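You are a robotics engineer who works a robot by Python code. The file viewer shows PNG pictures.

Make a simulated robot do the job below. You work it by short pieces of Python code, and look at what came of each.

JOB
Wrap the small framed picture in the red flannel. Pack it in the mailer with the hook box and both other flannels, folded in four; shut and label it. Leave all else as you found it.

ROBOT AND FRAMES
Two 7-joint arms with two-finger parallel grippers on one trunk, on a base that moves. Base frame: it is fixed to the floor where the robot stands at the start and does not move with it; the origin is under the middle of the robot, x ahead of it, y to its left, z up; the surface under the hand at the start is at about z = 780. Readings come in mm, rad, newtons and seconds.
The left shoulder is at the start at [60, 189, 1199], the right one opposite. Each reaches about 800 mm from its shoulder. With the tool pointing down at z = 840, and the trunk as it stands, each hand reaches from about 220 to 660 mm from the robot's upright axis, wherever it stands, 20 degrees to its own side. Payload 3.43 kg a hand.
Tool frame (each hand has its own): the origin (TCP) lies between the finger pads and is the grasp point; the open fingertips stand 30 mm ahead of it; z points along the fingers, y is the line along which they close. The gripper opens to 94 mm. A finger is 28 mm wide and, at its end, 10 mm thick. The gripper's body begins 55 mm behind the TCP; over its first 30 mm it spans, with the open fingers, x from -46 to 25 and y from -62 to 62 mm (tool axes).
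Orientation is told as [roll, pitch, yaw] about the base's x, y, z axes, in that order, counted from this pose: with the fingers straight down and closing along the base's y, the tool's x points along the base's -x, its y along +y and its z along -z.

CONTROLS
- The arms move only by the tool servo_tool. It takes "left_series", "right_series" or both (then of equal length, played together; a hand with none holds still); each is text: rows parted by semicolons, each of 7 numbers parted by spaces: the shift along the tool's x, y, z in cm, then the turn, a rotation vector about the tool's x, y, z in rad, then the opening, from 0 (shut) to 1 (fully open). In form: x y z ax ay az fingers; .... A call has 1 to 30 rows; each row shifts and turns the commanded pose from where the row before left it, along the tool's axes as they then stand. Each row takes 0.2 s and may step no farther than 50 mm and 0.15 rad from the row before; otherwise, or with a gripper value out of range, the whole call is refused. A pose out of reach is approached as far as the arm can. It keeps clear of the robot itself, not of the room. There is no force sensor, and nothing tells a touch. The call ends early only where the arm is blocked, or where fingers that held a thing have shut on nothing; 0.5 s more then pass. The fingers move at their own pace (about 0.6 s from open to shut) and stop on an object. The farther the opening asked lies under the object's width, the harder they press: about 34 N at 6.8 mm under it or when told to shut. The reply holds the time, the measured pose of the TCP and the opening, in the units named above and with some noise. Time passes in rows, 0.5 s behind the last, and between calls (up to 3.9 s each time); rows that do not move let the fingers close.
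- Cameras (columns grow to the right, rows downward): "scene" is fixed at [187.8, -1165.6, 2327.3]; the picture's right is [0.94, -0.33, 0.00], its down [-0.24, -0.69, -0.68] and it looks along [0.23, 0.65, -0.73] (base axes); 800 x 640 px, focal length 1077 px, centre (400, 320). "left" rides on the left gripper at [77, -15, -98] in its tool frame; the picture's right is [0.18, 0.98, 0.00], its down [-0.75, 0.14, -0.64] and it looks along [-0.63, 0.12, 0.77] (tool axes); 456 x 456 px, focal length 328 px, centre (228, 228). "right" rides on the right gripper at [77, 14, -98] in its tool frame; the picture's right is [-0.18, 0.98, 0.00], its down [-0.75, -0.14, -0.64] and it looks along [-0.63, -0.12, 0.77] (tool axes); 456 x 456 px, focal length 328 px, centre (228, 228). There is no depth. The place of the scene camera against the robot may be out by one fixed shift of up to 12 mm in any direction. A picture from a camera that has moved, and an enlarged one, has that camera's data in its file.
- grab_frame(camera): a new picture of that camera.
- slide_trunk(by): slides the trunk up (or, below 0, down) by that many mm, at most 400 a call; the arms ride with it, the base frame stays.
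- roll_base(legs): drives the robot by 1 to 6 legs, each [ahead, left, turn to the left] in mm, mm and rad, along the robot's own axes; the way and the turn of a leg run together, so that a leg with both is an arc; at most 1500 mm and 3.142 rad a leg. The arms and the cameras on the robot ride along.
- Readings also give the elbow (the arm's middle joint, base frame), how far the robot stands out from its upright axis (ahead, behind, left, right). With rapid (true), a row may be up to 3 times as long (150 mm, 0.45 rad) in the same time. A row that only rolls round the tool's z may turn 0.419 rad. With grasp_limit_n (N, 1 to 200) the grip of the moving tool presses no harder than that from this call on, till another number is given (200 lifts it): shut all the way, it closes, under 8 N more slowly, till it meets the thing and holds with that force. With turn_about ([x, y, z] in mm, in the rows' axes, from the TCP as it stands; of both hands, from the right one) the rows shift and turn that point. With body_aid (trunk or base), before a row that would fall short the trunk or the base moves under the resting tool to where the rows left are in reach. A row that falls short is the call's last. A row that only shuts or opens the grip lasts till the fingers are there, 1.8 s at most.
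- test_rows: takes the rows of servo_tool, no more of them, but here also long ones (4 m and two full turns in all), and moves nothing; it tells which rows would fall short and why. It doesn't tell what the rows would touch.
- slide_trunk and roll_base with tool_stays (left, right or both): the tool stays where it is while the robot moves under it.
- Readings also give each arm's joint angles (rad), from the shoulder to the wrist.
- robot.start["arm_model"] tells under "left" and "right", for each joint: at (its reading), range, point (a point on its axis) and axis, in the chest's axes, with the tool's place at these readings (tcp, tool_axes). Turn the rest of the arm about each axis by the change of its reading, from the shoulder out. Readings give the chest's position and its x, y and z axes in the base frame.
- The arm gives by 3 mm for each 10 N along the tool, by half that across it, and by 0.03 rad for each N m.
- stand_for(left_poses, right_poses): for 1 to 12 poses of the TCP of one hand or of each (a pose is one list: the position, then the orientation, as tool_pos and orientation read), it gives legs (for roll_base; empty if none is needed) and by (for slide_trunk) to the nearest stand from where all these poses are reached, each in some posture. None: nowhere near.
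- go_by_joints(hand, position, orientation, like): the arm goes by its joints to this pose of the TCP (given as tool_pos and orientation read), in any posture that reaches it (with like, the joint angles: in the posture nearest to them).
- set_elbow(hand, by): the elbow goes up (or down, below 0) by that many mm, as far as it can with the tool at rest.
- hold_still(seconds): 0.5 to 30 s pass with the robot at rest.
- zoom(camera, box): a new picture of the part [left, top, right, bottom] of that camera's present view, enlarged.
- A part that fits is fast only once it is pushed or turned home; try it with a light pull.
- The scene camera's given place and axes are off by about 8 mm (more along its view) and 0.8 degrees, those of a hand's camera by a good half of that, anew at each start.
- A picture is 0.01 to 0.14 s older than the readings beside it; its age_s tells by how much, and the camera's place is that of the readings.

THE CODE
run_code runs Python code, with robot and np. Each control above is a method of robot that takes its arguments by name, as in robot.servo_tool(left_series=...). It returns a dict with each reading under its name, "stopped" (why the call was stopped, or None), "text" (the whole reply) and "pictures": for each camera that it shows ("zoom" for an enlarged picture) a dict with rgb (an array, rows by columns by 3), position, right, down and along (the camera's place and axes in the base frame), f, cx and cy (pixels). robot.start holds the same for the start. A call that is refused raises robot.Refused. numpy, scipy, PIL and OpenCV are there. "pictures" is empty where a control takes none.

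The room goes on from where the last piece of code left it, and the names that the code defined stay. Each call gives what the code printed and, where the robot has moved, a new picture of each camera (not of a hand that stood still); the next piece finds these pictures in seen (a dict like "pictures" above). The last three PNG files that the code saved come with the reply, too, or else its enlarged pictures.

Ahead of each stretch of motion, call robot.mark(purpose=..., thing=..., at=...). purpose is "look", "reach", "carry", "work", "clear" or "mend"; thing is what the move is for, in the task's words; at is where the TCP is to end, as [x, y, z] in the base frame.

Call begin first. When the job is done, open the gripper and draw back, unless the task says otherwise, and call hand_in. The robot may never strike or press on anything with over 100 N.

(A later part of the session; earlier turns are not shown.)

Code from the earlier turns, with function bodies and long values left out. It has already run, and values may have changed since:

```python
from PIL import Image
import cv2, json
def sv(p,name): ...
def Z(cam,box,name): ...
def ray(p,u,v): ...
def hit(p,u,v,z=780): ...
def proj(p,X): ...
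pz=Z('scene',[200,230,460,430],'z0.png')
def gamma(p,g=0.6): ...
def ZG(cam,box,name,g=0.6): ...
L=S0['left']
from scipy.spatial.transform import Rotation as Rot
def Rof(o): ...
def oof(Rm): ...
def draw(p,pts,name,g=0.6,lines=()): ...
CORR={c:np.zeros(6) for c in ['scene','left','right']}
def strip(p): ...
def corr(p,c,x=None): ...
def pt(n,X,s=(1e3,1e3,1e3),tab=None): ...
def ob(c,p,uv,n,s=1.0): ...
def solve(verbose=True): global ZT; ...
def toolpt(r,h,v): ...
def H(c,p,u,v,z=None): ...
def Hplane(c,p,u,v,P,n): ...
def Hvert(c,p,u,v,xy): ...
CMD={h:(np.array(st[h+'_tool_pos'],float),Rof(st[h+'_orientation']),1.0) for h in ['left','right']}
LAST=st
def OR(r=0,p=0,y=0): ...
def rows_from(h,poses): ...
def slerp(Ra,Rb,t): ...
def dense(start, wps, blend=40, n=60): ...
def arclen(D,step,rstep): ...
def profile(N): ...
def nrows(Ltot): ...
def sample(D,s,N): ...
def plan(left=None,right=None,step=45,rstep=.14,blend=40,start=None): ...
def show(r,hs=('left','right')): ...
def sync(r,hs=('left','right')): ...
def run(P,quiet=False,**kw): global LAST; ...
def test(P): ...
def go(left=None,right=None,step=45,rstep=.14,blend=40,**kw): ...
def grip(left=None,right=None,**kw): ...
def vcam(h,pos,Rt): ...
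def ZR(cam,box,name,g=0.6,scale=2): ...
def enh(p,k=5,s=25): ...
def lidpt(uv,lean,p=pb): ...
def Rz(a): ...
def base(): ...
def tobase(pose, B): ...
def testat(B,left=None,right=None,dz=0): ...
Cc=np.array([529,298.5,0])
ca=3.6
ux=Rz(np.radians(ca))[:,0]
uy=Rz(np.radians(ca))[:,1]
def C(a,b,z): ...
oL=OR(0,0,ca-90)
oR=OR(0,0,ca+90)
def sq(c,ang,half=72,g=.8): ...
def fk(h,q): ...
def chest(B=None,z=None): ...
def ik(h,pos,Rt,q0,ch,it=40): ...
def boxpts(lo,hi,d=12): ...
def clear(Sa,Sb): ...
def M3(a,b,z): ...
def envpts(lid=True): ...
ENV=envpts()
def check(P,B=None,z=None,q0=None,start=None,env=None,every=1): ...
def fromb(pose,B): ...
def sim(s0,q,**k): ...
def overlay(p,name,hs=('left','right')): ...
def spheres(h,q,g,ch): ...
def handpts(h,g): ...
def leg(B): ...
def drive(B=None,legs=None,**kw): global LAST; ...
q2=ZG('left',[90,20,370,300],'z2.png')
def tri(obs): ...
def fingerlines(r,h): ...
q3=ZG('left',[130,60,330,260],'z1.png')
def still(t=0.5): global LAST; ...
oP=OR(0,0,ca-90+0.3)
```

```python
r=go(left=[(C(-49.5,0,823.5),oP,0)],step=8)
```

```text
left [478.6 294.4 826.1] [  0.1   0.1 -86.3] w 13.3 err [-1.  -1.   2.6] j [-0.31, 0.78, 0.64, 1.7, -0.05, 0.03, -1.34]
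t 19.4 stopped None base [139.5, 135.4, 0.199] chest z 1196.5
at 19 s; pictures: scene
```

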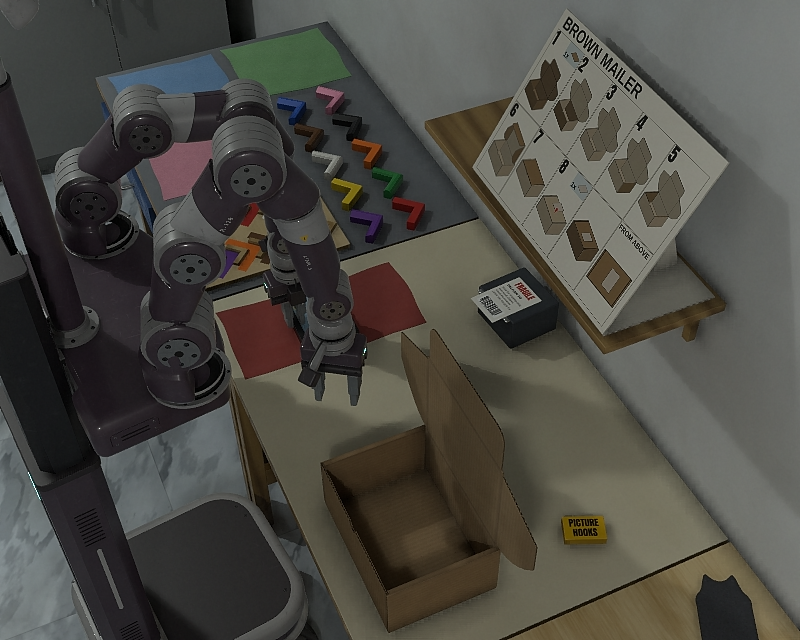

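```python
def toC(X): d=np.array(X)-Cc; return np.array([d@ux,d@uy,X[2]])
def colmask(p,kind='red'):
    a=cv2.GaussianBlur(p['rgb'].astype(np.float32),(0,0),1.0); r_,g_,b_=a[...,0],a[...,1],a[...,2]
    return (r_>1.45*g_)&(r_>1.45*b_)&(r_>25)&(abs(g_-b_)<0.3*g_)
def outline(c,p,m,z):
    cs,_=cv2.findContours(m.astype(np.uint8),cv2.RETR_EXTERNAL,cv2.CHAIN_APPROX_NONE); k=max(cs,key=len)[:,0]
    return np.array([H(c,p,u,v,z) for u,v in k])
O=np.array([toC(x) for x in outline('left',L,colmask(L),784)]); 
for bb in (-80,-70,-60,0,60,70,80): s=O[(abs(O[:,1]-bb)<3)&(O[:,0]<0)]; print(bb,s[:,0].mean(),end='; ')
O=np.array([toC(x) for x in outline('scene',pz,colmask(pz),784)]); print()
for bb in (-80,-70,-60,0,60,70,80): s=O[(abs(O[:,1]-bb)<3)&(O[:,0]>0)]; print(bb,s[:,0].mean(),end='; ')
print()
robot.mark(purpose='clear',thing='small framed picture',at=C(-49.5,0,860).tolist())
r=run({'left':[(C(-49.5,0,825),oP,.3)]})
robot.mark(purpose='reach',thing='red flannel',at=C(-160,68,817).tolist())
P=plan(left=[(C(-49.5,0,865),oP,.36),(C(-160,68,865),oL,.43),(C(-160,68,845),oL,.43)],right=[([425,110,950],oR,.43),(C(-160,-68,880),oR,.43),(C(-160,-68,845),oR,.43)],blend=30)
check(P); test(P)
```

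```text
-80 -187.10745791428405; -70 -186.97567625502234; -60 -187.08340113869866; 0 -187.3980699183074; 60 -185.99109817348793; 70 -186.43394456863703; 80 -187.65518069162485; 
-80 188.23099734885042; -70 188.32030628928314; -60 188.6102728350156; 0 194.8060011549827; 60 190.02418673387308; 70 188.8201795732988; 80 187.56827643671434; 
left [478.5 294.3 826.5] [  0.1   0.1 -86.3] w 28.3 err [-1.1 -1.1  1.5] j [-0.31, 0.77, 0.64, 1.7, -0.04, 0.03, -1.35]
t 20.1 stopped None base [139.5, 135.4, 0.199] chest z 1196.4
10 rows {'arms': (31, 9, 'elbow', 'elbow'), 'envleft': (280, 0, 'wrist', 'lid'), 'lowleft': (891, 0, 'body'), 'envright': (80, 0, 'body', 'lid'), 'lowright': (900, 9, 'body')}
10 rows: every row is in reach
at 20 s; pictures: scene, left
```

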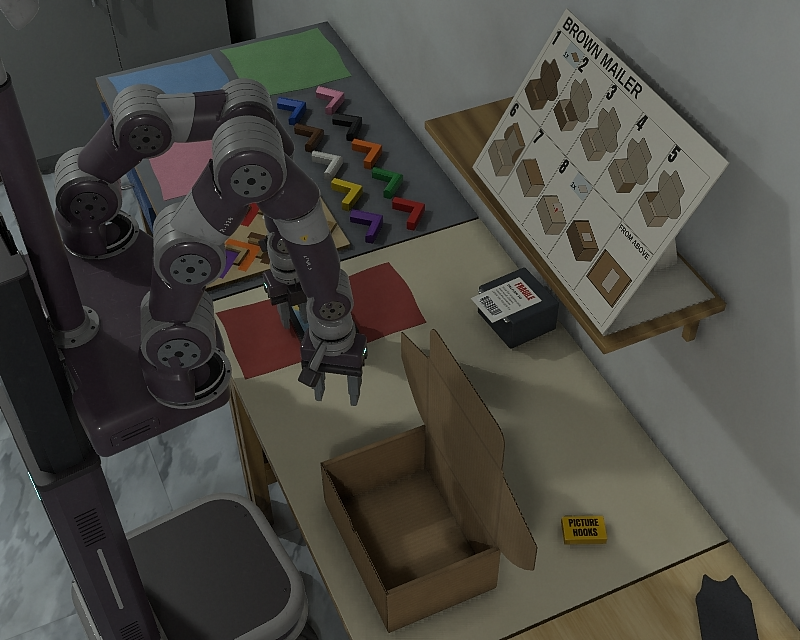

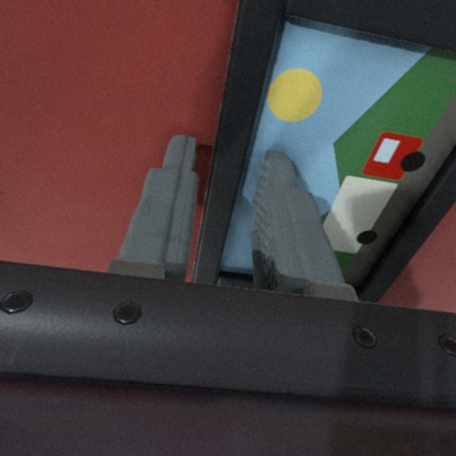

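```python
r=run(P)
```

```text
left [364.  355.6 846.2] [ -0.2  -0.1 -86.4] w 39.3 err [-1.  -0.7  1.2] j [-0.08, 0.06, 1.5, 1.58, 0.01, 0.0, -1.64]
right [373.4 220.3 844.2] [ 0.   0.1 93.6] w 40.9 err [-0.2 -0.3 -0.8] j [-0.89, 0.79, 0.48, 1.93, 0.04, -0.06, -0.58]
t 23.8 stopped None base [139.5, 135.4, 0.199] chest z 1196.4
at 24 s; pictures: scene, right, left
```

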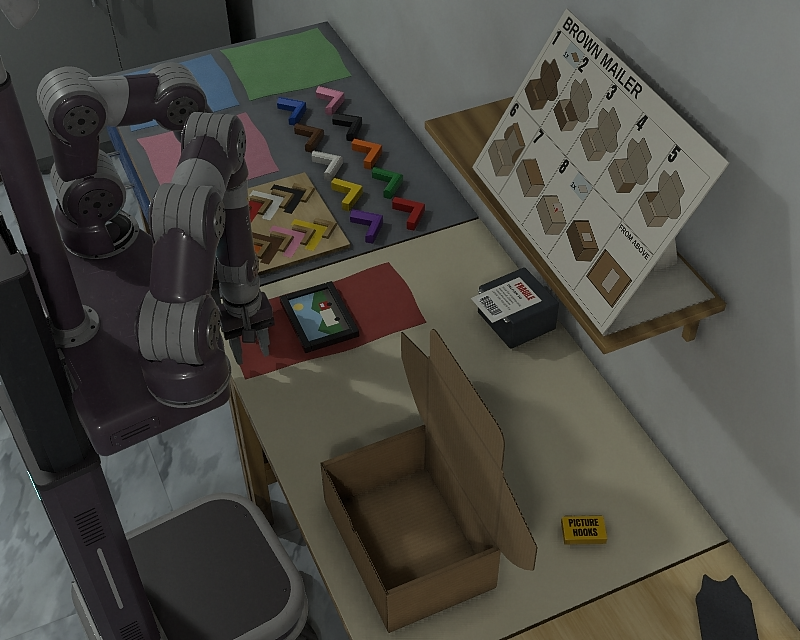

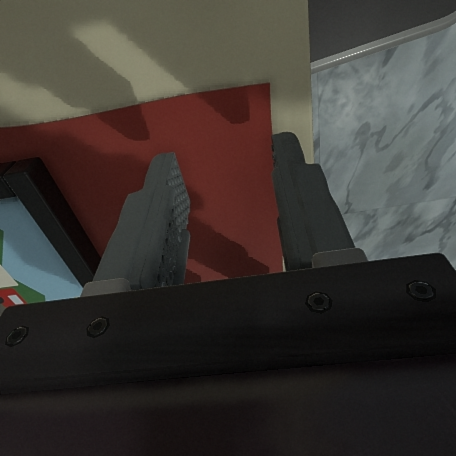

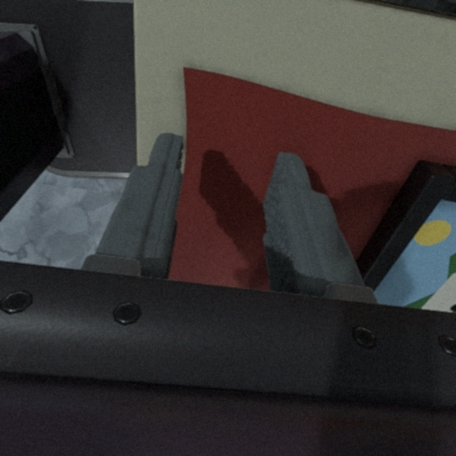

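```python
CORR['left'][3:5]+=[1.2,1.0]; CORR['right'][3]+=-1.8
Ln=seen['left'];Rn=seen['right']
print('left',[toC(H('left',Ln,*uv,787)) for uv in [(184,67),(188,135),(169,275),(421,160)]])
print('right',[toC(H('right',Rn,*uv,785)) for uv in [(270,83),(272,135),(283,268),(40,157)]])
ps=ZG('scene',[270,270,380,365],'z1.png')
r=go(left=[(C(-160,68,820),oL,.43)],right=[(C(-160,-68,818),oR,.43)],step=15)
r=go(left=[(C(-160,68,816),oL,.43)],right=[(C(-160,-68,814),oR,.43)],step=15)
```

```text
left [array([-186.2,  100.6,  787. ]), array([-181.1,   69.2,  787. ]), array([-183.2,  -38.3,  787. ]), array([-57.5,  78. , 787. ])]
right [array([-184.5,  -93.7,  785. ]), array([-183. ,  -68.5,  785. ]), array([-180.9,   30.8,  785. ]), array([-60.6, -78.8, 785. ])]
left [363.4 355.7 821.6] [ -0.2   0.1 -86.3] w 39.3 err [-1.6 -0.6  1.6] j [-0.08, 0.22, 1.44, 1.56, 0.03, -0.07, -1.66]
right [373.3 219.9 818. ] [-0.1  0.1 93.6] w 40.9 err [-0.3 -0.7  0. ] j [-0.89, 0.86, 0.5, 1.88, 0.03, -0.09, -0.57]
t 25.5 stopped None base [139.5, 135.4, 0.199] chest z 1193.1
left [363.  356.  816.8] [ -0.2   0.  -86.3] w 39.3 err [-2.  -0.3  0.8] j [-0.08, 0.27, 1.42, 1.55, 0.02, -0.1, -1.65]
right [373.7 219.8 814.2] [-0.1  0.1 93.6] w 40.9 err [ 0.1 -0.8  0.2] j [-0.89, 0.88, 0.5, 1.86, 0.03, -0.1, -0.57]
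t 26.2 stopped None base [139.5, 135.4, 0.199] chest z 1196.0
at 26 s; pictures: scene, right, left, z1.png
```

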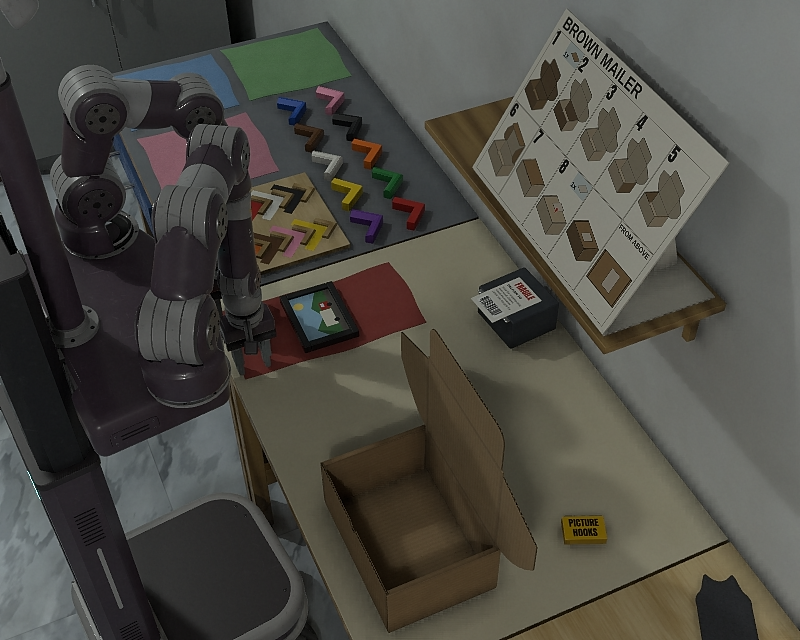

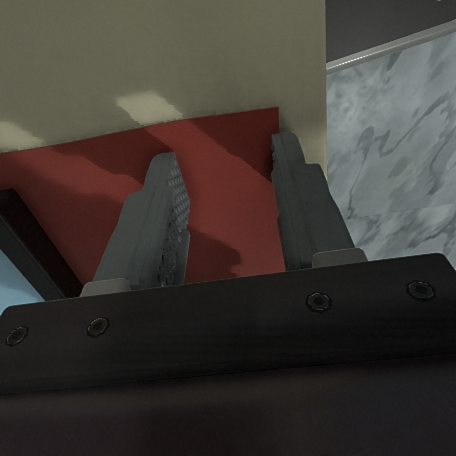

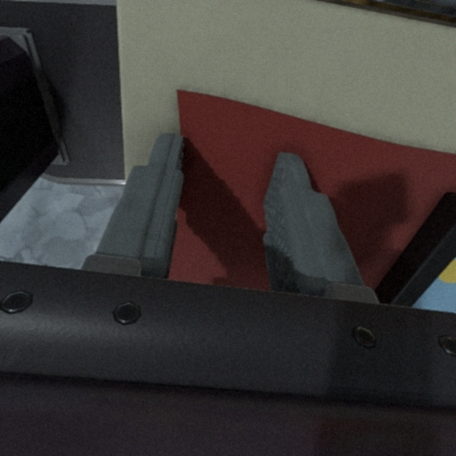

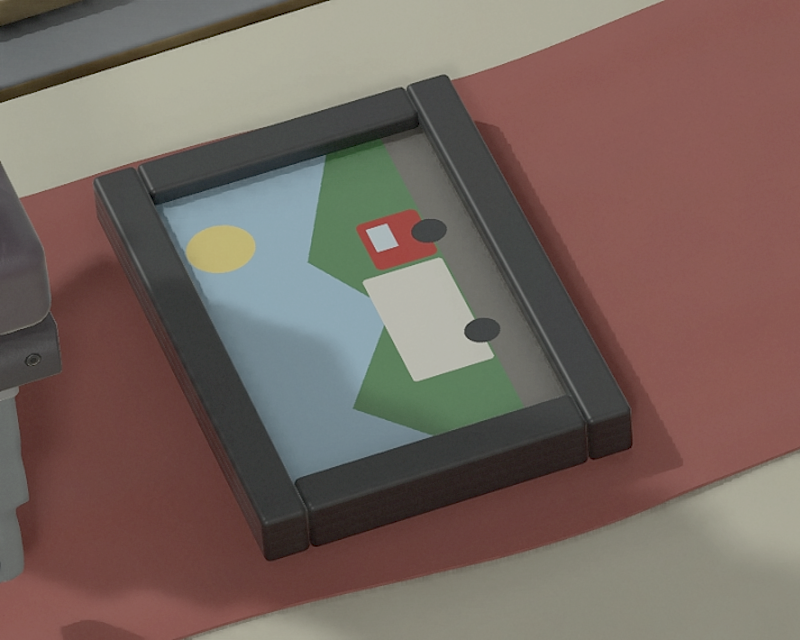

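```python
print('frame',[toC(H('scene',ps,*uv,800)) for uv in [(95,178),(263,528),(632,410),(447,75)]])
r=go(left=[(C(-157,68,811),oL,.43)],right=[(C(-158,-68,810),oR,.43)],step=15)
```

```text
frame [array([-60.3,  72.5, 800. ]), array([-61.8, -81.1, 800. ]), array([ 52.2, -80.1, 800. ]), array([ 52.1,  72. , 800. ])]
left [365.6 355.3 813.8] [ -0.1   0.1 -86.3] w 39.1 err [-2.4 -1.2  2.8] j [-0.08, 0.29, 1.42, 1.52, 0.03, -0.1, -1.65]
right [374.9 219.7 813.3] [-0.1  0.1 93.6] w 40.9 err [-0.7 -1.   3.3] j [-0.88, 0.89, 0.5, 1.85, 0.01, -0.1, -0.56]
t 26.8 stopped None base [139.5, 135.4, 0.199] chest z 1196.4
at 27 s; pictures: scene, left
```

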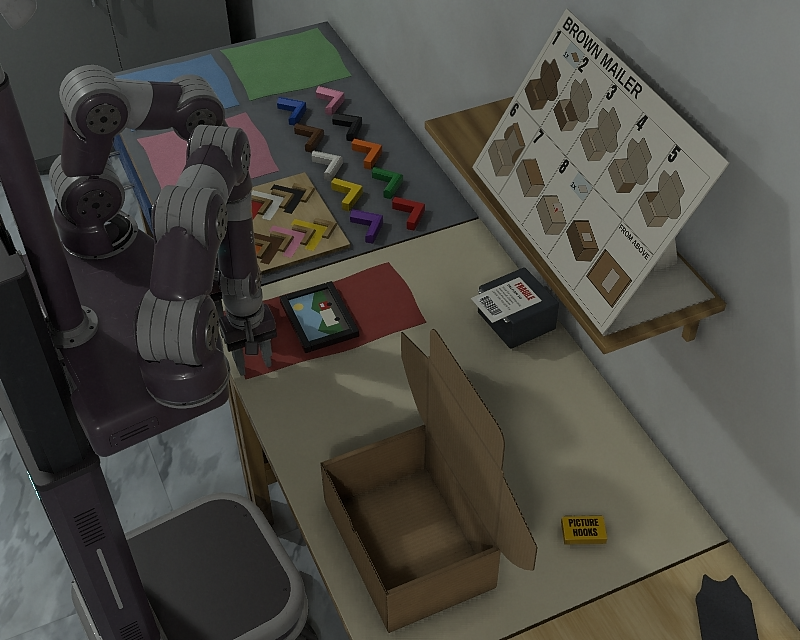

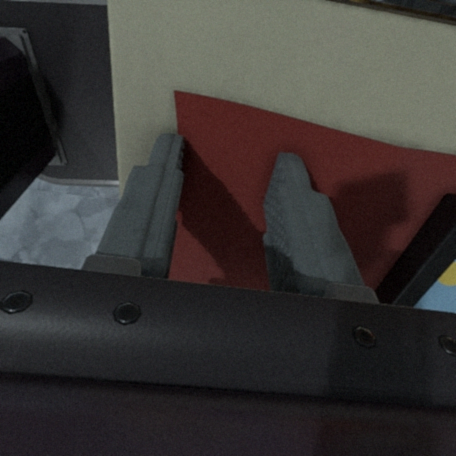

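```python
r=grip(0,0)
a=ZG('left',[100,40,380,320],'z1.png');b_=ZG('right',[90,40,370,320],'z2.png')
```

```text
left [366.3 355.4 813.7] [  0.2   0.1 -86.3] w 2.5 err [-1.7 -1.1  2.7] j [-0.08, 0.29, 1.43, 1.53, 0.02, -0.1, -1.65]
right [375.9 220.1 813.4] [-0.1  0.  93.4] w 3.1 err [ 0.3 -0.6  3.4] j [-0.88, 0.89, 0.5, 1.85, 0.02, -0.1, -0.57]
t 32.0 stopped None base [139.5, 135.4, 0.199] chest z 1195.9
at 32 s; pictures: scene, right, left, z1.png, z2.png
```

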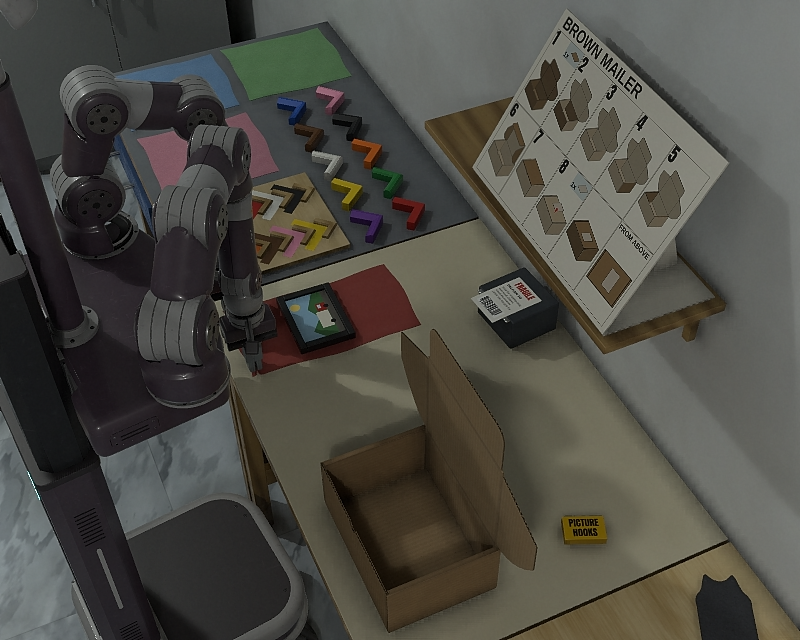

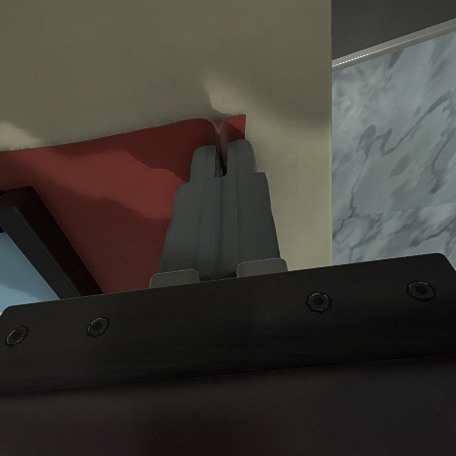

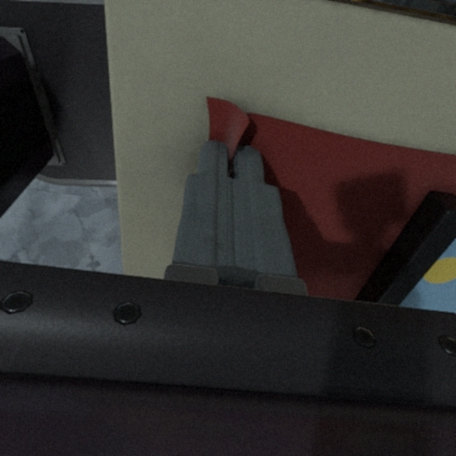

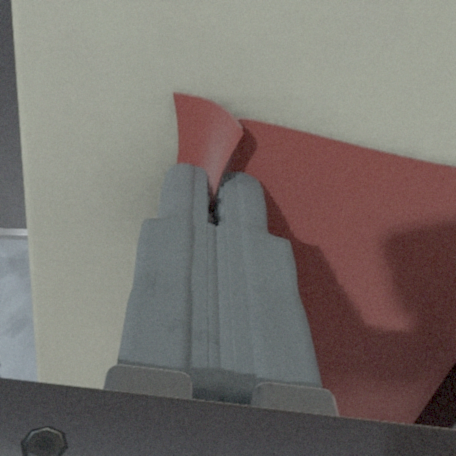

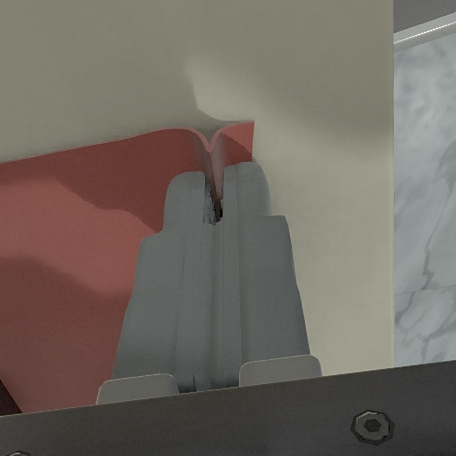

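```python
ps=ZG('scene',[260,255,430,391],'z1.png')
print('right cam frame',toC(H('right',seen['right'],33,187,785)),'left',toC(H('left',seen['left'],431,191,785)))
```

```text
right cam frame [-68.7 -78.6 785. ] left [-63.7  76.4 785. ]
at 32 s; pictures: z1.png
```

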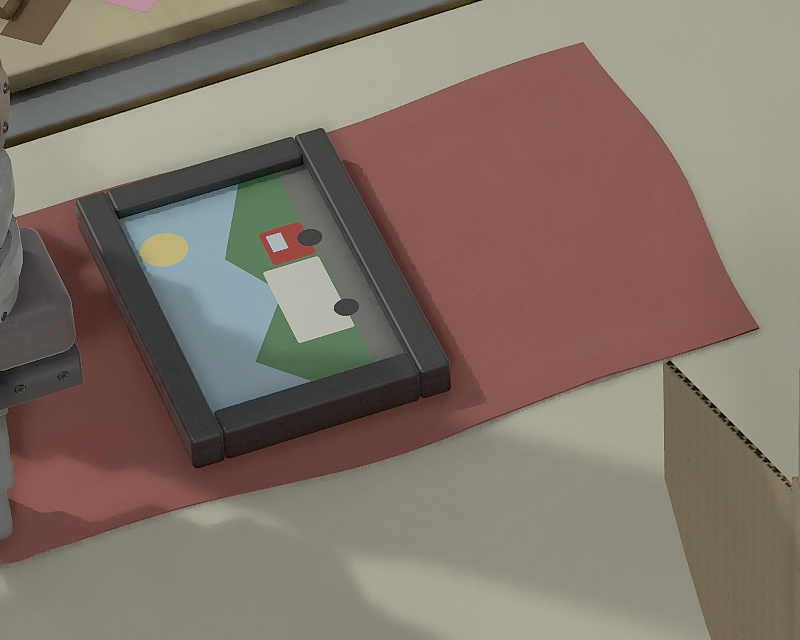

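```python
def tilt(o,deg,axis): return Rot.from_rotvec(np.array(axis)*np.radians(deg)).as_matrix()@o
def tip2tcp(tip,Rt): return np.array(tip)-Rt[:,2]*30
def arc_red(a0,sg,L,tl=20,zend=809):
    # tip path (a,z,tilt); sg=+1: near flap goes away from the robot
    W=[]
    for th in (20,45,70,90): 
        t=np.radians(th); W.append((a0-sg*(L-3)*np.cos(t),784+(L-5)*np.sin(t),tl*th/180))
    for th in (115,140,160):
        t=np.radians(th); W.append((a0-sg*(L-20)*np.cos(t),800+(L-21)*np.sin(t),tl*th/180))
    W.append((a0+sg*(L-19),zend,tl)); return W
W=arc_red(-67,1,91)
def two(W,sg,bl=68,br=-68,da=(1,-1),g=0):
    Lw=[];Rw=[]
    for a,z,t in W:
        Rl_=tilt(oL,sg*t,uy);Rr_=tilt(oR,sg*t,uy)
        Lw.append((tip2tcp(C(a+da[0],bl,z),Rl_),Rl_,g));Rw.append((tip2tcp(C(a+da[1],br,z),Rr_),Rr_,g))
    return Lw,Rw
Lw,Rw=two(W,1)
print(Lw[-1][1][:,2],toC(Lw[-1][0]))
P=plan(left=Lw,right=Rw,step=24,blend=15); check(P); test(P)
```

```text
[-0.3 -0.  -0.9] [ 16.3  68.  837.2]
12 rows {'arms': (13, 0, 'elbow', 'elbow'), 'envleft': (336, 8, 'wrist', 'lid'), 'lowleft': (873, 11, 'body'), 'envright': (141, 8, 'cam', 'lid'), 'lowright': (872, 11, 'body'), 'ikright': (17, 8)}
12 rows: every row is in reach
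at 32 s; pictures: scene
```

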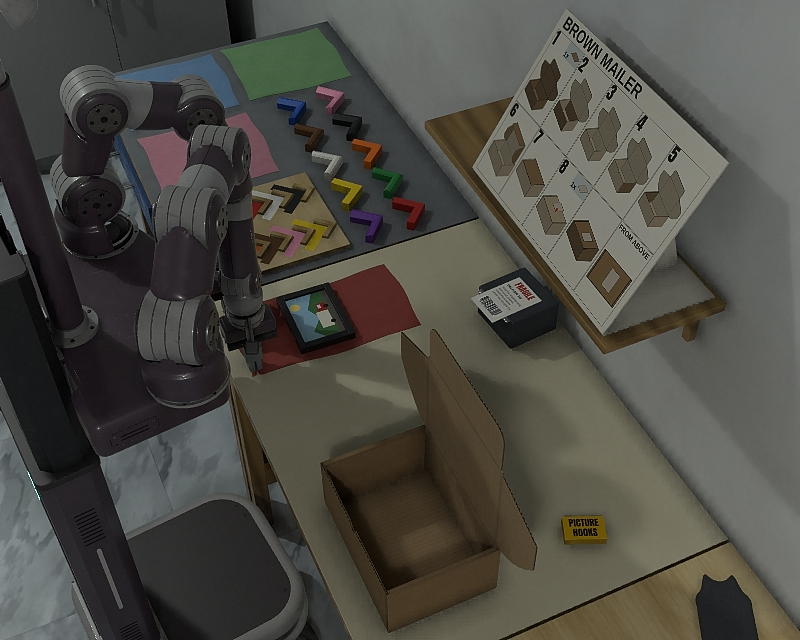

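```python
W=arc_red(-67,1,91,tl=14); Lw,Rw=two(W,1)
P=plan(left=Lw,right=Rw,step=22,blend=15); test(P)
robot.mark(purpose='work',thing='red flannel',at=Lw[-1][0].tolist())
r=run(P)
```

```text
13 rows: every row is in reach
left [535.6 366.  839.7] [-13.9   0.3 -86.4] w 2.5 err [-2.4 -1.2  1.6] j [-0.11, 0.75, 0.93, 0.95, -0.02, 0.74, -1.58]
right [547.6 231.3 838. ] [12.7 -1.4 93.3] w 2.9 err [ 3.1 -0.  -0.1] j [-0.45, 1.32, -0.21, 1.65, -2.88, -0.57, 1.92]
t 36.1 stopped None base [139.5, 135.3, 0.199] chest z 1197.0
at 36 s; pictures: scene, right, left
```

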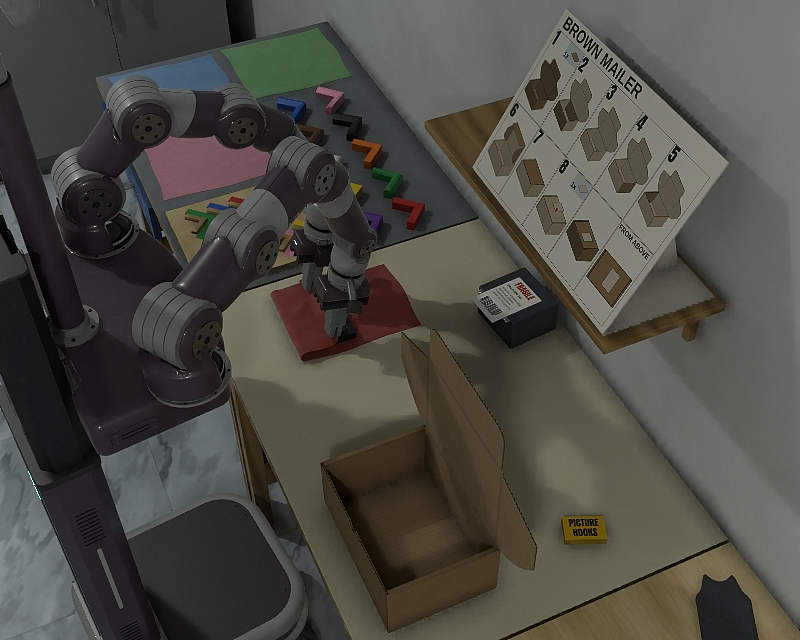

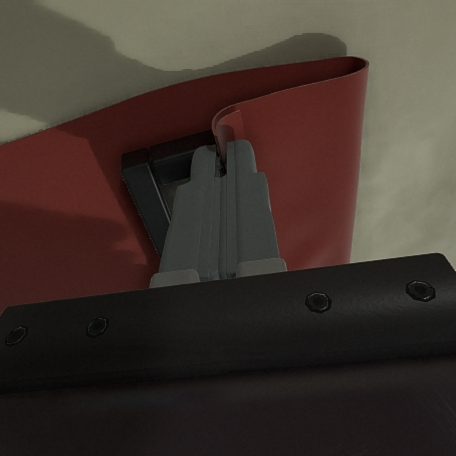

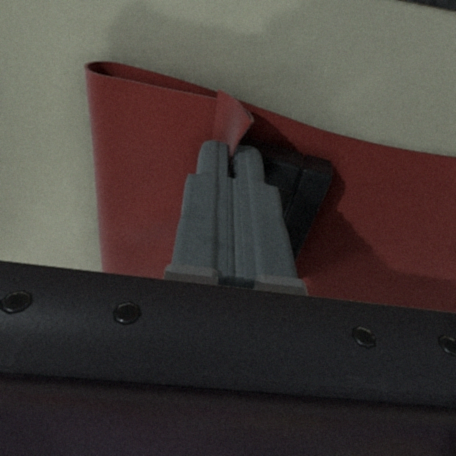

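```python
pl_,pr_=CMD['left'],CMD['right']
robot.mark(purpose='clear',thing='red flannel',at=(pl_[0]+ux*50+[0,0,20]).tolist())
P={h:[(c[0]+[0,0,3],c[1],0),(c[0]+[0,0,4],c[1],.3)] for h,c in (('left',pl_),('right',pr_))}
P={h:P[h][1:] for h in P}
r=run(P)
a=ZG('left',[60,20,380,300],'z1.png');b_=ZG('right',[90,20,400,300],'z2.png')
P=plan(left=[(C(50,68,848),oL,.43),(C(100,68,855),oL,.43),(C(150,68,840),oL,.43)],right=[(C(50,-68,848),oR,.43),(C(100,-68,855),oR,.43),(C(150,-68,840),oR,.43)],step=30); check(P); test(P)
```

```text
!! time: 36.8
left_tool_pos: [536.1, 365.8, 843.1]
left_orientation: [-0.244, 0.005, -1.508]
left_gripper_width: 28.5
left_joint angles: [-0.113, 0.744, 0.934, 0.956, -0.016, 0.75, -1.581]
left_elbow: [422.1, 352.9, 1263.0]
right_tool_pos: [547.3, 231.3, 838.1]
right_orientation: [0.222, -0.023, 1.628]
right_gripper_width: 27.9
right_joint angles: [-0.449, 1.316, -0.209, 1.655, -2.876, -0.569, 1.922]
right_elbow: [484.0, 148.1, 1278.0]
right hand out of reach, approached as far as the arm can: row 1 (row 1: joint 5 at its end (1 is at the shoulder); short by 4.0 mm and 0.035 rad)
left joints allow a turn about the tool's z of: [1.396, -4.538]
right joints allow a turn about the tool's z of: [0.0, 0.0]
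trunk travel left (down, up): [-769.0, 221.0]
robot x, y, heading: [139.5, 135.4, 0.199]
stands out: [530.0, 250.0, 260.0, 280.0]
chest position: [142.7, 134.5, 1197.0]
chest axes: [[0.98, 0.199, -0.0023], [-0.199, 0.98, -0.0005], [0.0021, 0.0009, 1.0]]
left [536.1 365.8 843.1] [-14.    0.3 -86.4] w 28.5 err [-1.9 -1.4  1. ] j [-0.11, 0.74, 0.93, 0.96, -0.02, 0.75, -1.58]
right [547.3 231.3 838.1] [12.7 -1.3 93.3] w 27.9 err [ 2.8 -0.  -4. ] j [-0.45, 1.32, -0.21, 1.66, -2.88, -0.57, 1.92]
t 36.8 stopped None base [139.5, 135.4, 0.199] chest z 1197.0
7 rows {'ikright': (57, 6), 'arms': (43, 0, 'wrist', 'wrist'), 'envleft': (334, 0, 'wrist', 'lid'), 'lowleft': (890, 0, 'body'), 'envright': (114, 6, 'cam', 'lid'), 'lowright': (886, 0, 'body')}
7 rows: right hand would fall short: row 1, 2, 3, 5 (row 1: joint 5 at its end (1 is at the shoulder); short by 10.0 mm and 0.07 rad; another posture of the arm reaches the last pose; with body_aid the robot looks for a place from which the rows are in reach)
at 37 s; pictures: scene, right, left, z1.png, z2.png
```

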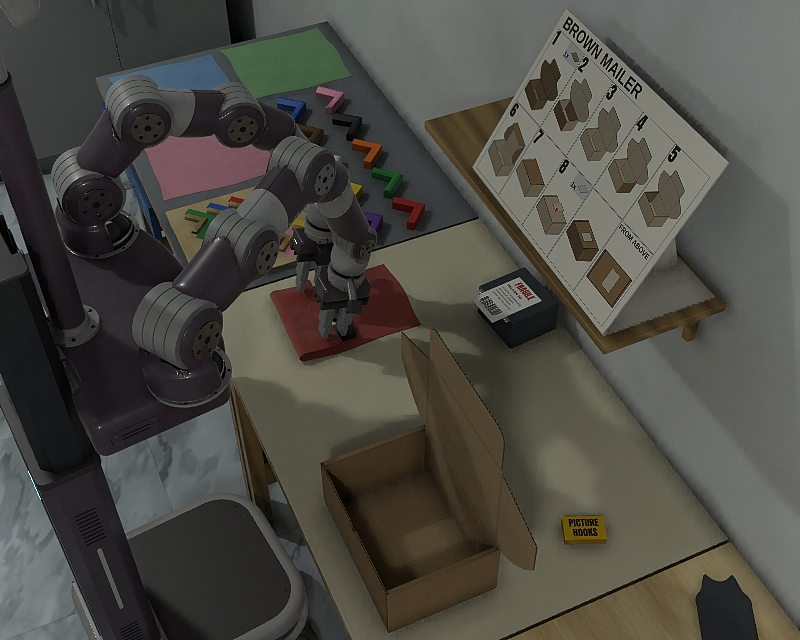

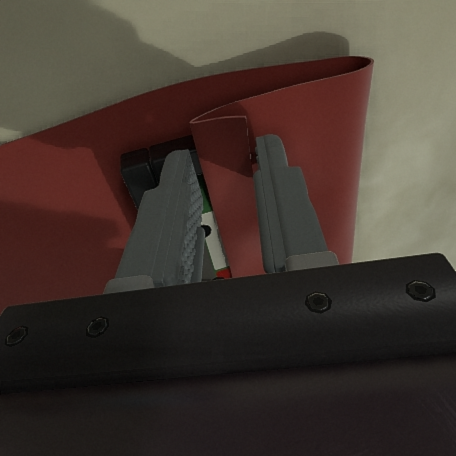

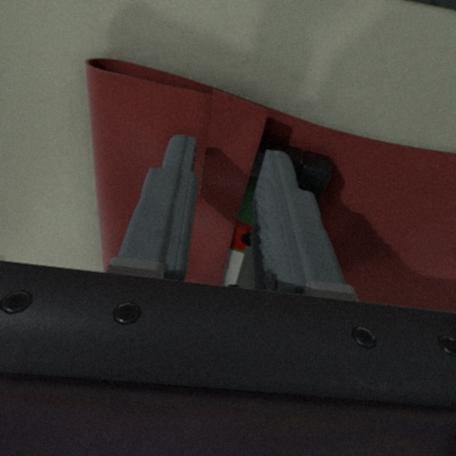

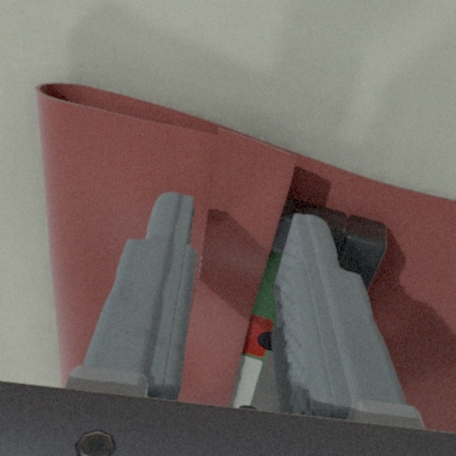

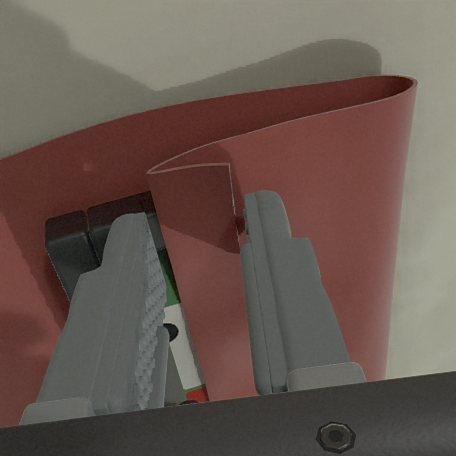

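```python
chs=lambda: (np.array(LAST['chest axes']).T,np.array(LAST['chest position']))
def fkw(h,q):
    Rc,p_=chs(); P_,A_,t,Rm=fk(h,q); return Rc@t+p_,Rc@Rm
print(fkw('right',LAST['right_joint angles'])[0],CMD['right'][0])
arm_dir=Rz(base()[2]+0.449)[:,0]
for lat in (-6,6):
    Rr_=tilt(CMD['right'][1],lat,arm_dir); q,e=ik('right',CMD['right'][0]+[0,0,55],Rr_,LAST['right_joint angles'],chs()); print(lat,q.round(2).tolist(),e)
    test(plan(right=[(CMD['right'][0]+[0,0,55],Rr_)]))
qT,e=ik('right',C(150,-68,880),oR,[-0.35,1.2,0.1,1.0,0,0.7,-1.1],chs()); print(qT.round(2).tolist(),e)
```

```text
[545.1 231.2 838.8] [547.3 231.3 838.1]
-6 [-0.46, 1.15, -0.21, 1.81, -2.86, -0.53, 1.93] 32.79084120501799
2 rows: right hand would fall short: row 1, 2 (row 1: joint 3, 5 at its end (1 is at the shoulder); short by 19.0 mm and 0.052 rad; another posture of the arm reaches the last pose; with body_aid the robot looks for a place from which the rows are in reach)
6 [-0.4, 1.19, -0.23, 1.73, -2.76, -0.67, 1.77] 0.1734048980412635
2 rows: every row is in reach
[-0.36, 1.22, 0.12, 1.03, 0.0, 0.77, -1.08] 0.012250688473096313
at 37 s; pictures: scene
```

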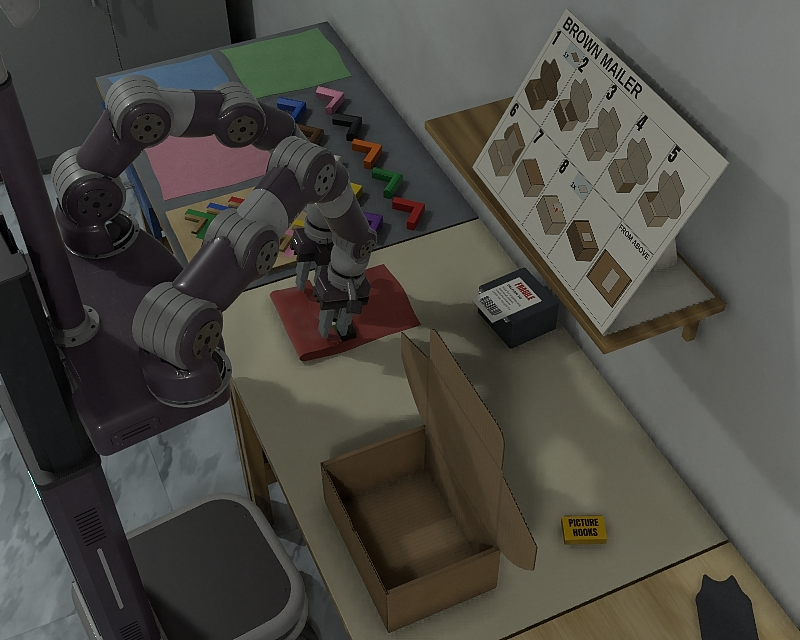

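```python
Rr_=tilt(CMD['right'][1],4,arm_dir); pR=CMD['right'][0]+[0,-5,55]
qa,e=ik('right',pR,Rr_,LAST['right_joint angles'],chs()); print(qa.round(2).tolist(),e)
pLs=[(C(20,90,880),oL,.3),(C(60,100,870),oL,.3),(C(150,68,860),oL,.3)]
for pL in pLs:
    ql,e=ik('left',pL[0],pL[1],LAST['left_joint angles'],chs()); SL=spheres('left',ql,.3,chs()); out=[]
    for t in np.linspace(0,1,11):
        q=qa+(qT-qa)*t; Sr=spheres('right',q,.3,chs()); out.append((round(clear(SL,Sr)[0]),round(clear(Sr,ENV)[0])))
    print(toC(pL[0]),out)
print([toC(fkw('right',qa+(qT-qa)*t)[0]).round().tolist() for t in np.linspace(0,1,11)])
```

```text
[-0.41, 1.18, -0.23, 1.75, -2.8, -0.65, 1.82] 0.08902077532989754
[ 20.  90. 880.] [(76, 131), (49, 157), (44, 180), (62, 194), (86, 199), (96, 196), (96, 187), (96, 176), (97, 168), (99, 164), (103, 168)]
[ 60. 100. 870.] [(86, 131), (57, 157), (41, 180), (44, 194), (69, 199), (88, 196), (88, 187), (86, 176), (85, 168), (86, 164), (88, 168)]
[150.  68. 860.] [(73, 131), (48, 157), (14, 180), (8, 194), (7, 199), (19, 196), (35, 187), (46, 176), (43, 168), (38, 164), (35, 168)]
[[14.0, -73.0, 893.0], [55.0, -32.0, 893.0], [102.0, -7.0, 898.0], [150.0, 0.0, 906.0], [190.0, -9.0, 913.0], [218.0, -29.0, 916.0], [231.0, -54.0, 913.0], [227.0, -76.0, 905.0], [209.0, -88.0, 894.0], [182.0, -86.0, 884.0], [150.0, -68.0, 880.0]]
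at 37 s; pictures: none, as the robot has not moved
```

```python
def gj(h,pos,Rt,like=None):
    global LAST
    kw={} if like is None else dict(like=[float(x) for x in like])
    r=robot.go_by_joints(hand=h,position=[float(x) for x in pos],orientation=[float(x) for x in oof(Rt)],**kw); LAST=r
    CMD[h]=(np.array(pos,float),Rt,CMD[h][2]); show(r,[h]); 
    if r['stopped']: print(r['text']); sync(r,[h])
    return r
r=go(left=[(CMD['left'][0]+[0,0,25],None,.3),(C(20,90,880),tilt(oL,6,uy),.32)],right=[(pR,Rr_,.32)],step=30,blend=15)
robot.mark(purpose='reach',thing='red flannel',at=C(155,-68,813).tolist())
r=gj('right',C(150,-68,880),oR,qT)
```

```text
left [542.8 390.3 880.7] [ -5.9  -0.2 -86.4] w 28.5 err [-0.5  0.7  0.7] j [-0.05, 0.54, 1.0, 1.08, -0.01, 0.62, -1.65]
right [546.5 225.7 893.3] [14.8 -4.8 93.3] w 30.9 err [-0.8 -0.6  0.2] j [-0.41, 1.17, -0.21, 1.76, -2.8, -0.64, 1.81]
t 38.0 stopped None base [139.5, 135.4, 0.199] chest z 1197.0
right [683.5 240.3 880.1] [ 0.   0.  93.6] w 30.9 err [0.5 0.2 0.1] j [-0.36, 1.38, -0.24, 1.25, 0.0, 0.75, -1.07]
t 41.4 stopped None base [139.5, 135.4, 0.199] chest z 1197.0
at 41 s; pictures: scene, right, left
```

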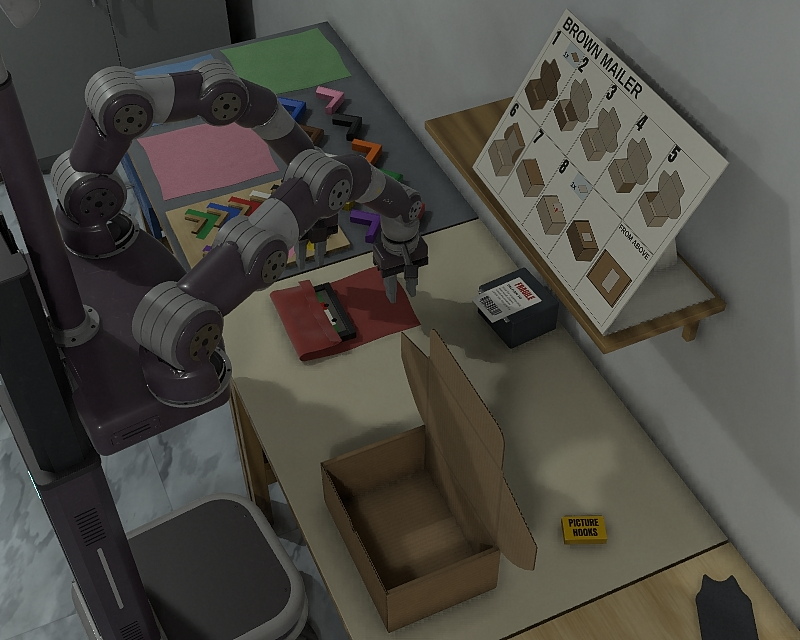

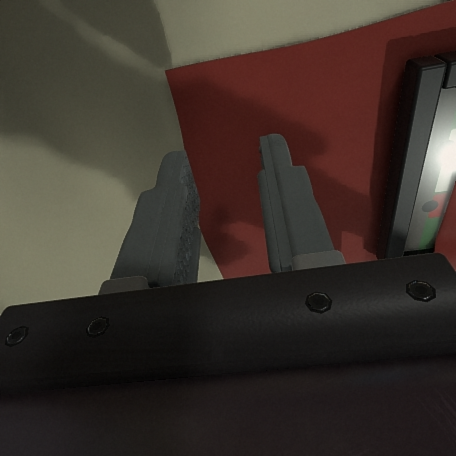

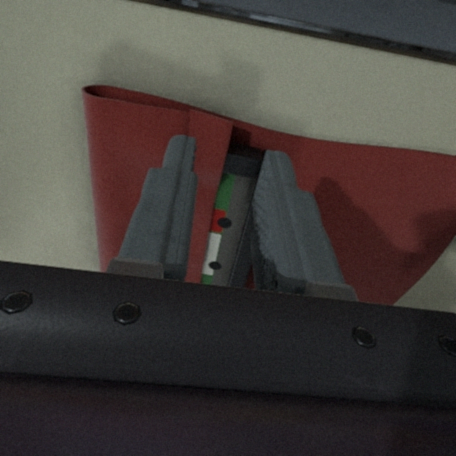

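```python
Rn=seen['right'];Ln=seen['left']
print('right',[toC(H('right',Rn,*uv,785)) for uv in [(166,70),(176,110),(184,148),(203,235),(224,277)]],toC(H('right',Rn,410,60,785)),toC(H('right',Rn,421,65,801)))
print('left',[toC(H('left',Ln,*uv,786)) for uv in [(455,235),(397,302),(455,155)]])
ps=ZG('scene',[260,255,430,391],'z1.png')
robot.mark(purpose='reach',thing='red flannel',at=C(156,68,814).tolist())
P=plan(left=[(C(156,72,865),oL,.34),(C(156,68,835),oL,.34)],right=[(C(156,-68,835),oR,.34)],step=35,blend=25); check(P); test(P)
r=run(P)
```

```text
right [array([179.1, -99.6, 785. ]), array([180. , -77.4, 785. ]), array([181.9, -53. , 785. ]), array([187.1,  21.2, 785. ]), array([180.3,  72.6, 785. ])] [ 48.5 -80.3 785. ] [ 50. -82. 801.]
left [array([184.9,  43.3, 786. ]), array([183.6, -35.5, 786. ]), array([148.9,  98.6, 786. ])]
6 rows {'arms': (33, 5, 'wrist', 'wrist'), 'envleft': (351, 5, 'elbow', 'lid'), 'lowleft': (890, 5, 'body'), 'envright': (161, 5, 'elbow', 'lid'), 'lowright': (890, 5, 'body')}
6 rows: every row is in reach
left [680.5 376.3 835.3] [ -0.3  -0.3 -86.6] w 31.5 err [0.1 0.1 0.3] j [-0.11, 1.17, 0.57, 0.57, 0.0, 0.83, -1.6]
right [689.5 240.3 834.3] [ 0.   0.  93.6] w 30.9 err [ 0.5 -0.1 -0.7] j [-0.35, 1.52, -0.22, 1.1, 0.0, 0.74, -1.08]
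t 43.1 stopped None base [139.5, 135.4, 0.199] chest z 1197.2
at 43 s; pictures: scene, right, left, z1.png
```

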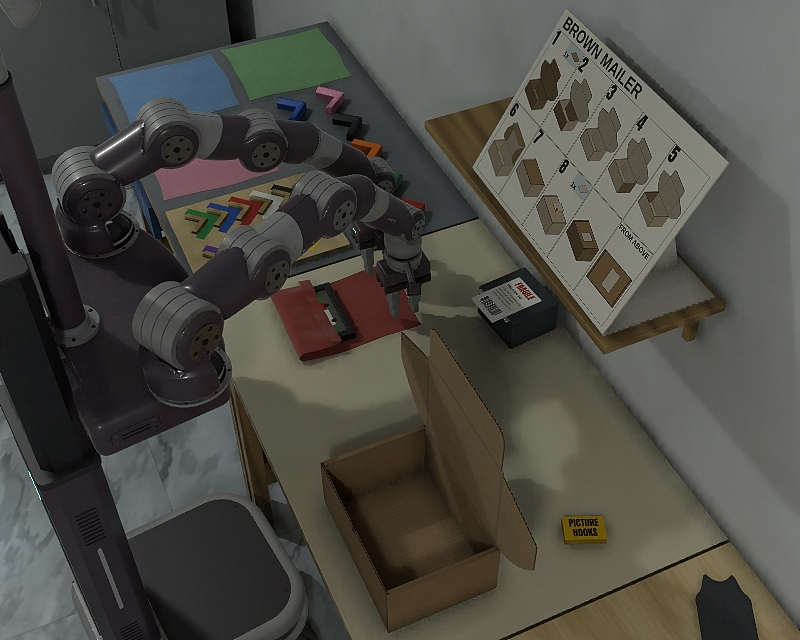

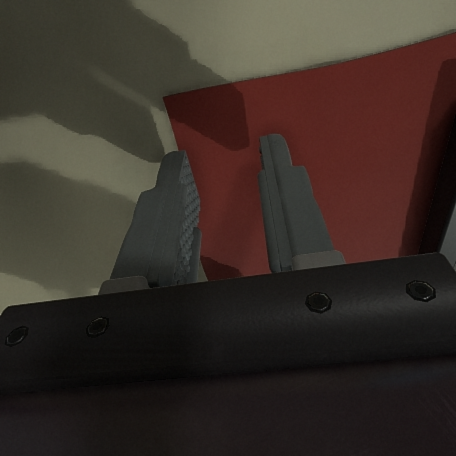

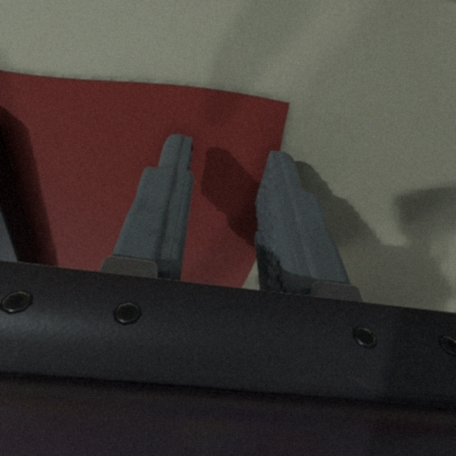

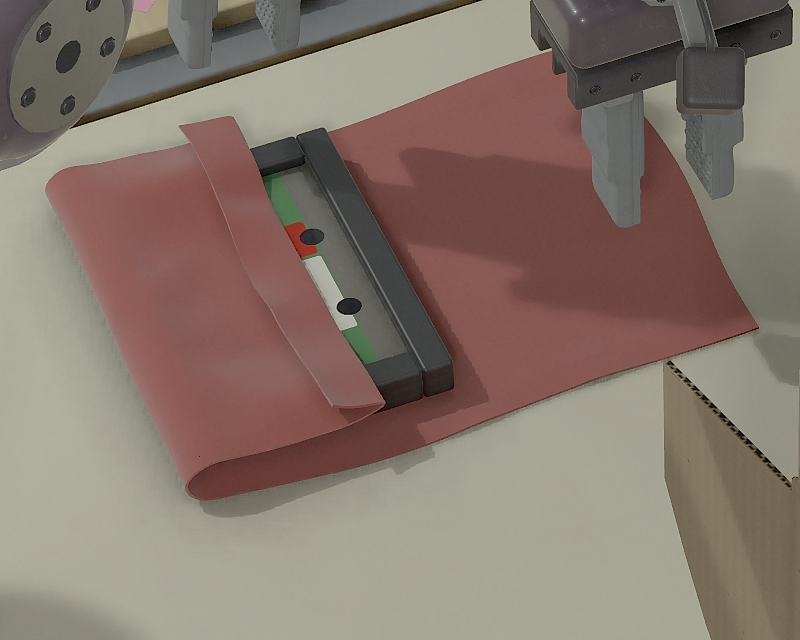

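```python
Ln=seen['left']
print('left',[toC(H('left',Ln,*uv,787)) for uv in [(289,102),(280,150),(243,287)]])
r=go(left=[(C(160,68,815),oL,.34)],right=[(C(160,-68,814),oR,.34)],step=13)
```

```text
left [array([179.,  98., 787.]), array([181.5,  75. , 787. ]), array([185.1, -28.9, 787. ])]
left [684.3 375.9 815.6] [ -0.1  -0.3 -86.6] w 31.5 err [-0.1 -0.5  0.6] j [-0.11, 1.26, 0.48, 0.58, 0.0, 0.82, -1.6]
right [693.7 240.9 816. ] [-0.1  0.  93.6] w 30.8 err [0.7 0.2 2. ] j [-0.35, 1.58, -0.22, 1.02, -0.0, 0.76, -1.08]
t 44.1 stopped None base [139.5, 135.4, 0.199] chest z 1193.8
at 44 s; pictures: scene, right, left
```

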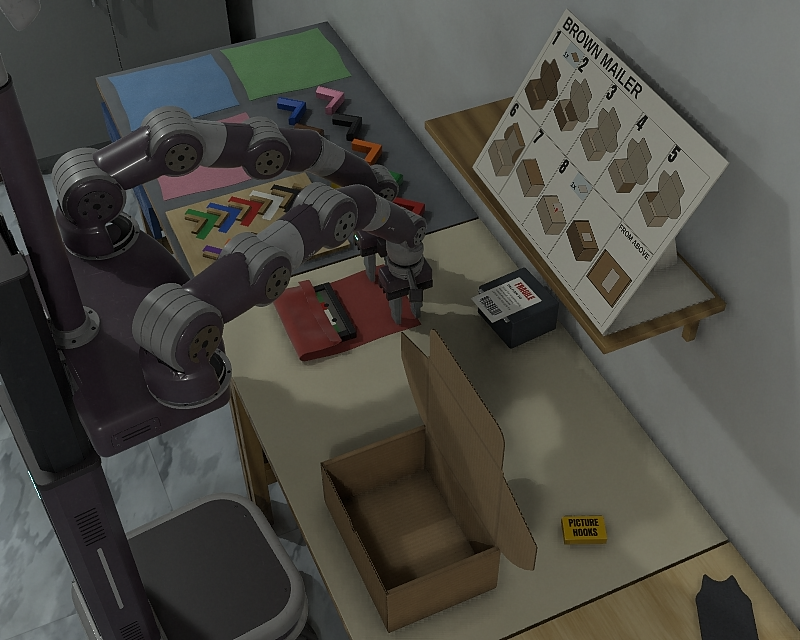

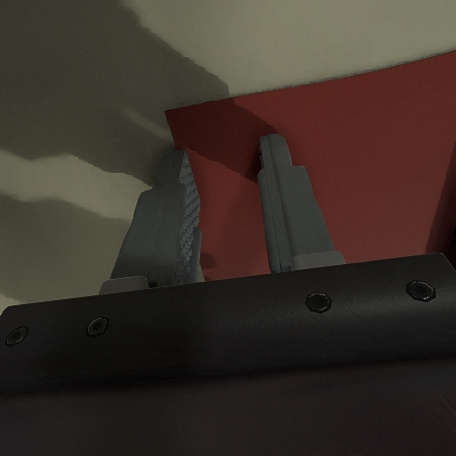

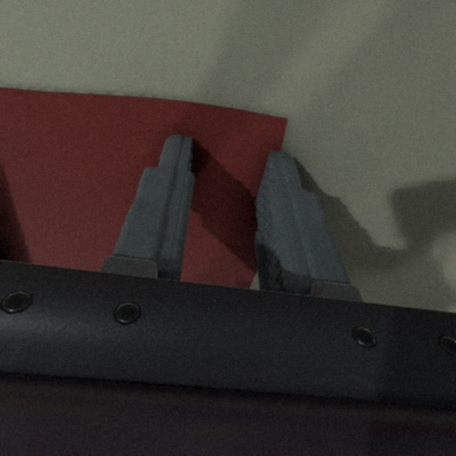

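```python
r=run({'left':[(C(160,68,812.5),oL,.34),(C(160,68,812.5),oL,.34),(C(160,68,812.5),oL,0)],'right':[(C(160,-68,814),oR,.34),(C(160,-68,814),oR,.34),(C(160,-68,814),oR,0)]})
ps=ZG('scene',[260,255,430,391],'z1.png')
```

```text
left [686.1 376.2 815.3] [  0.3  -0.1 -86.6] w 1.3 err [ 1.7 -0.2  2.8] j [-0.11, 1.27, 0.48, 0.58, 0.0, 0.82, -1.6]
right [693.6 241.2 816.1] [-0.1  0.3 93.5] w 2.5 err [0.6 0.5 2.1] j [-0.35, 1.58, -0.22, 1.01, -0.01, 0.77, -1.07]
t 49.7 stopped None base [139.5, 135.4, 0.199] chest z 1193.7
at 50 s; pictures: scene, right, left, z1.png
```

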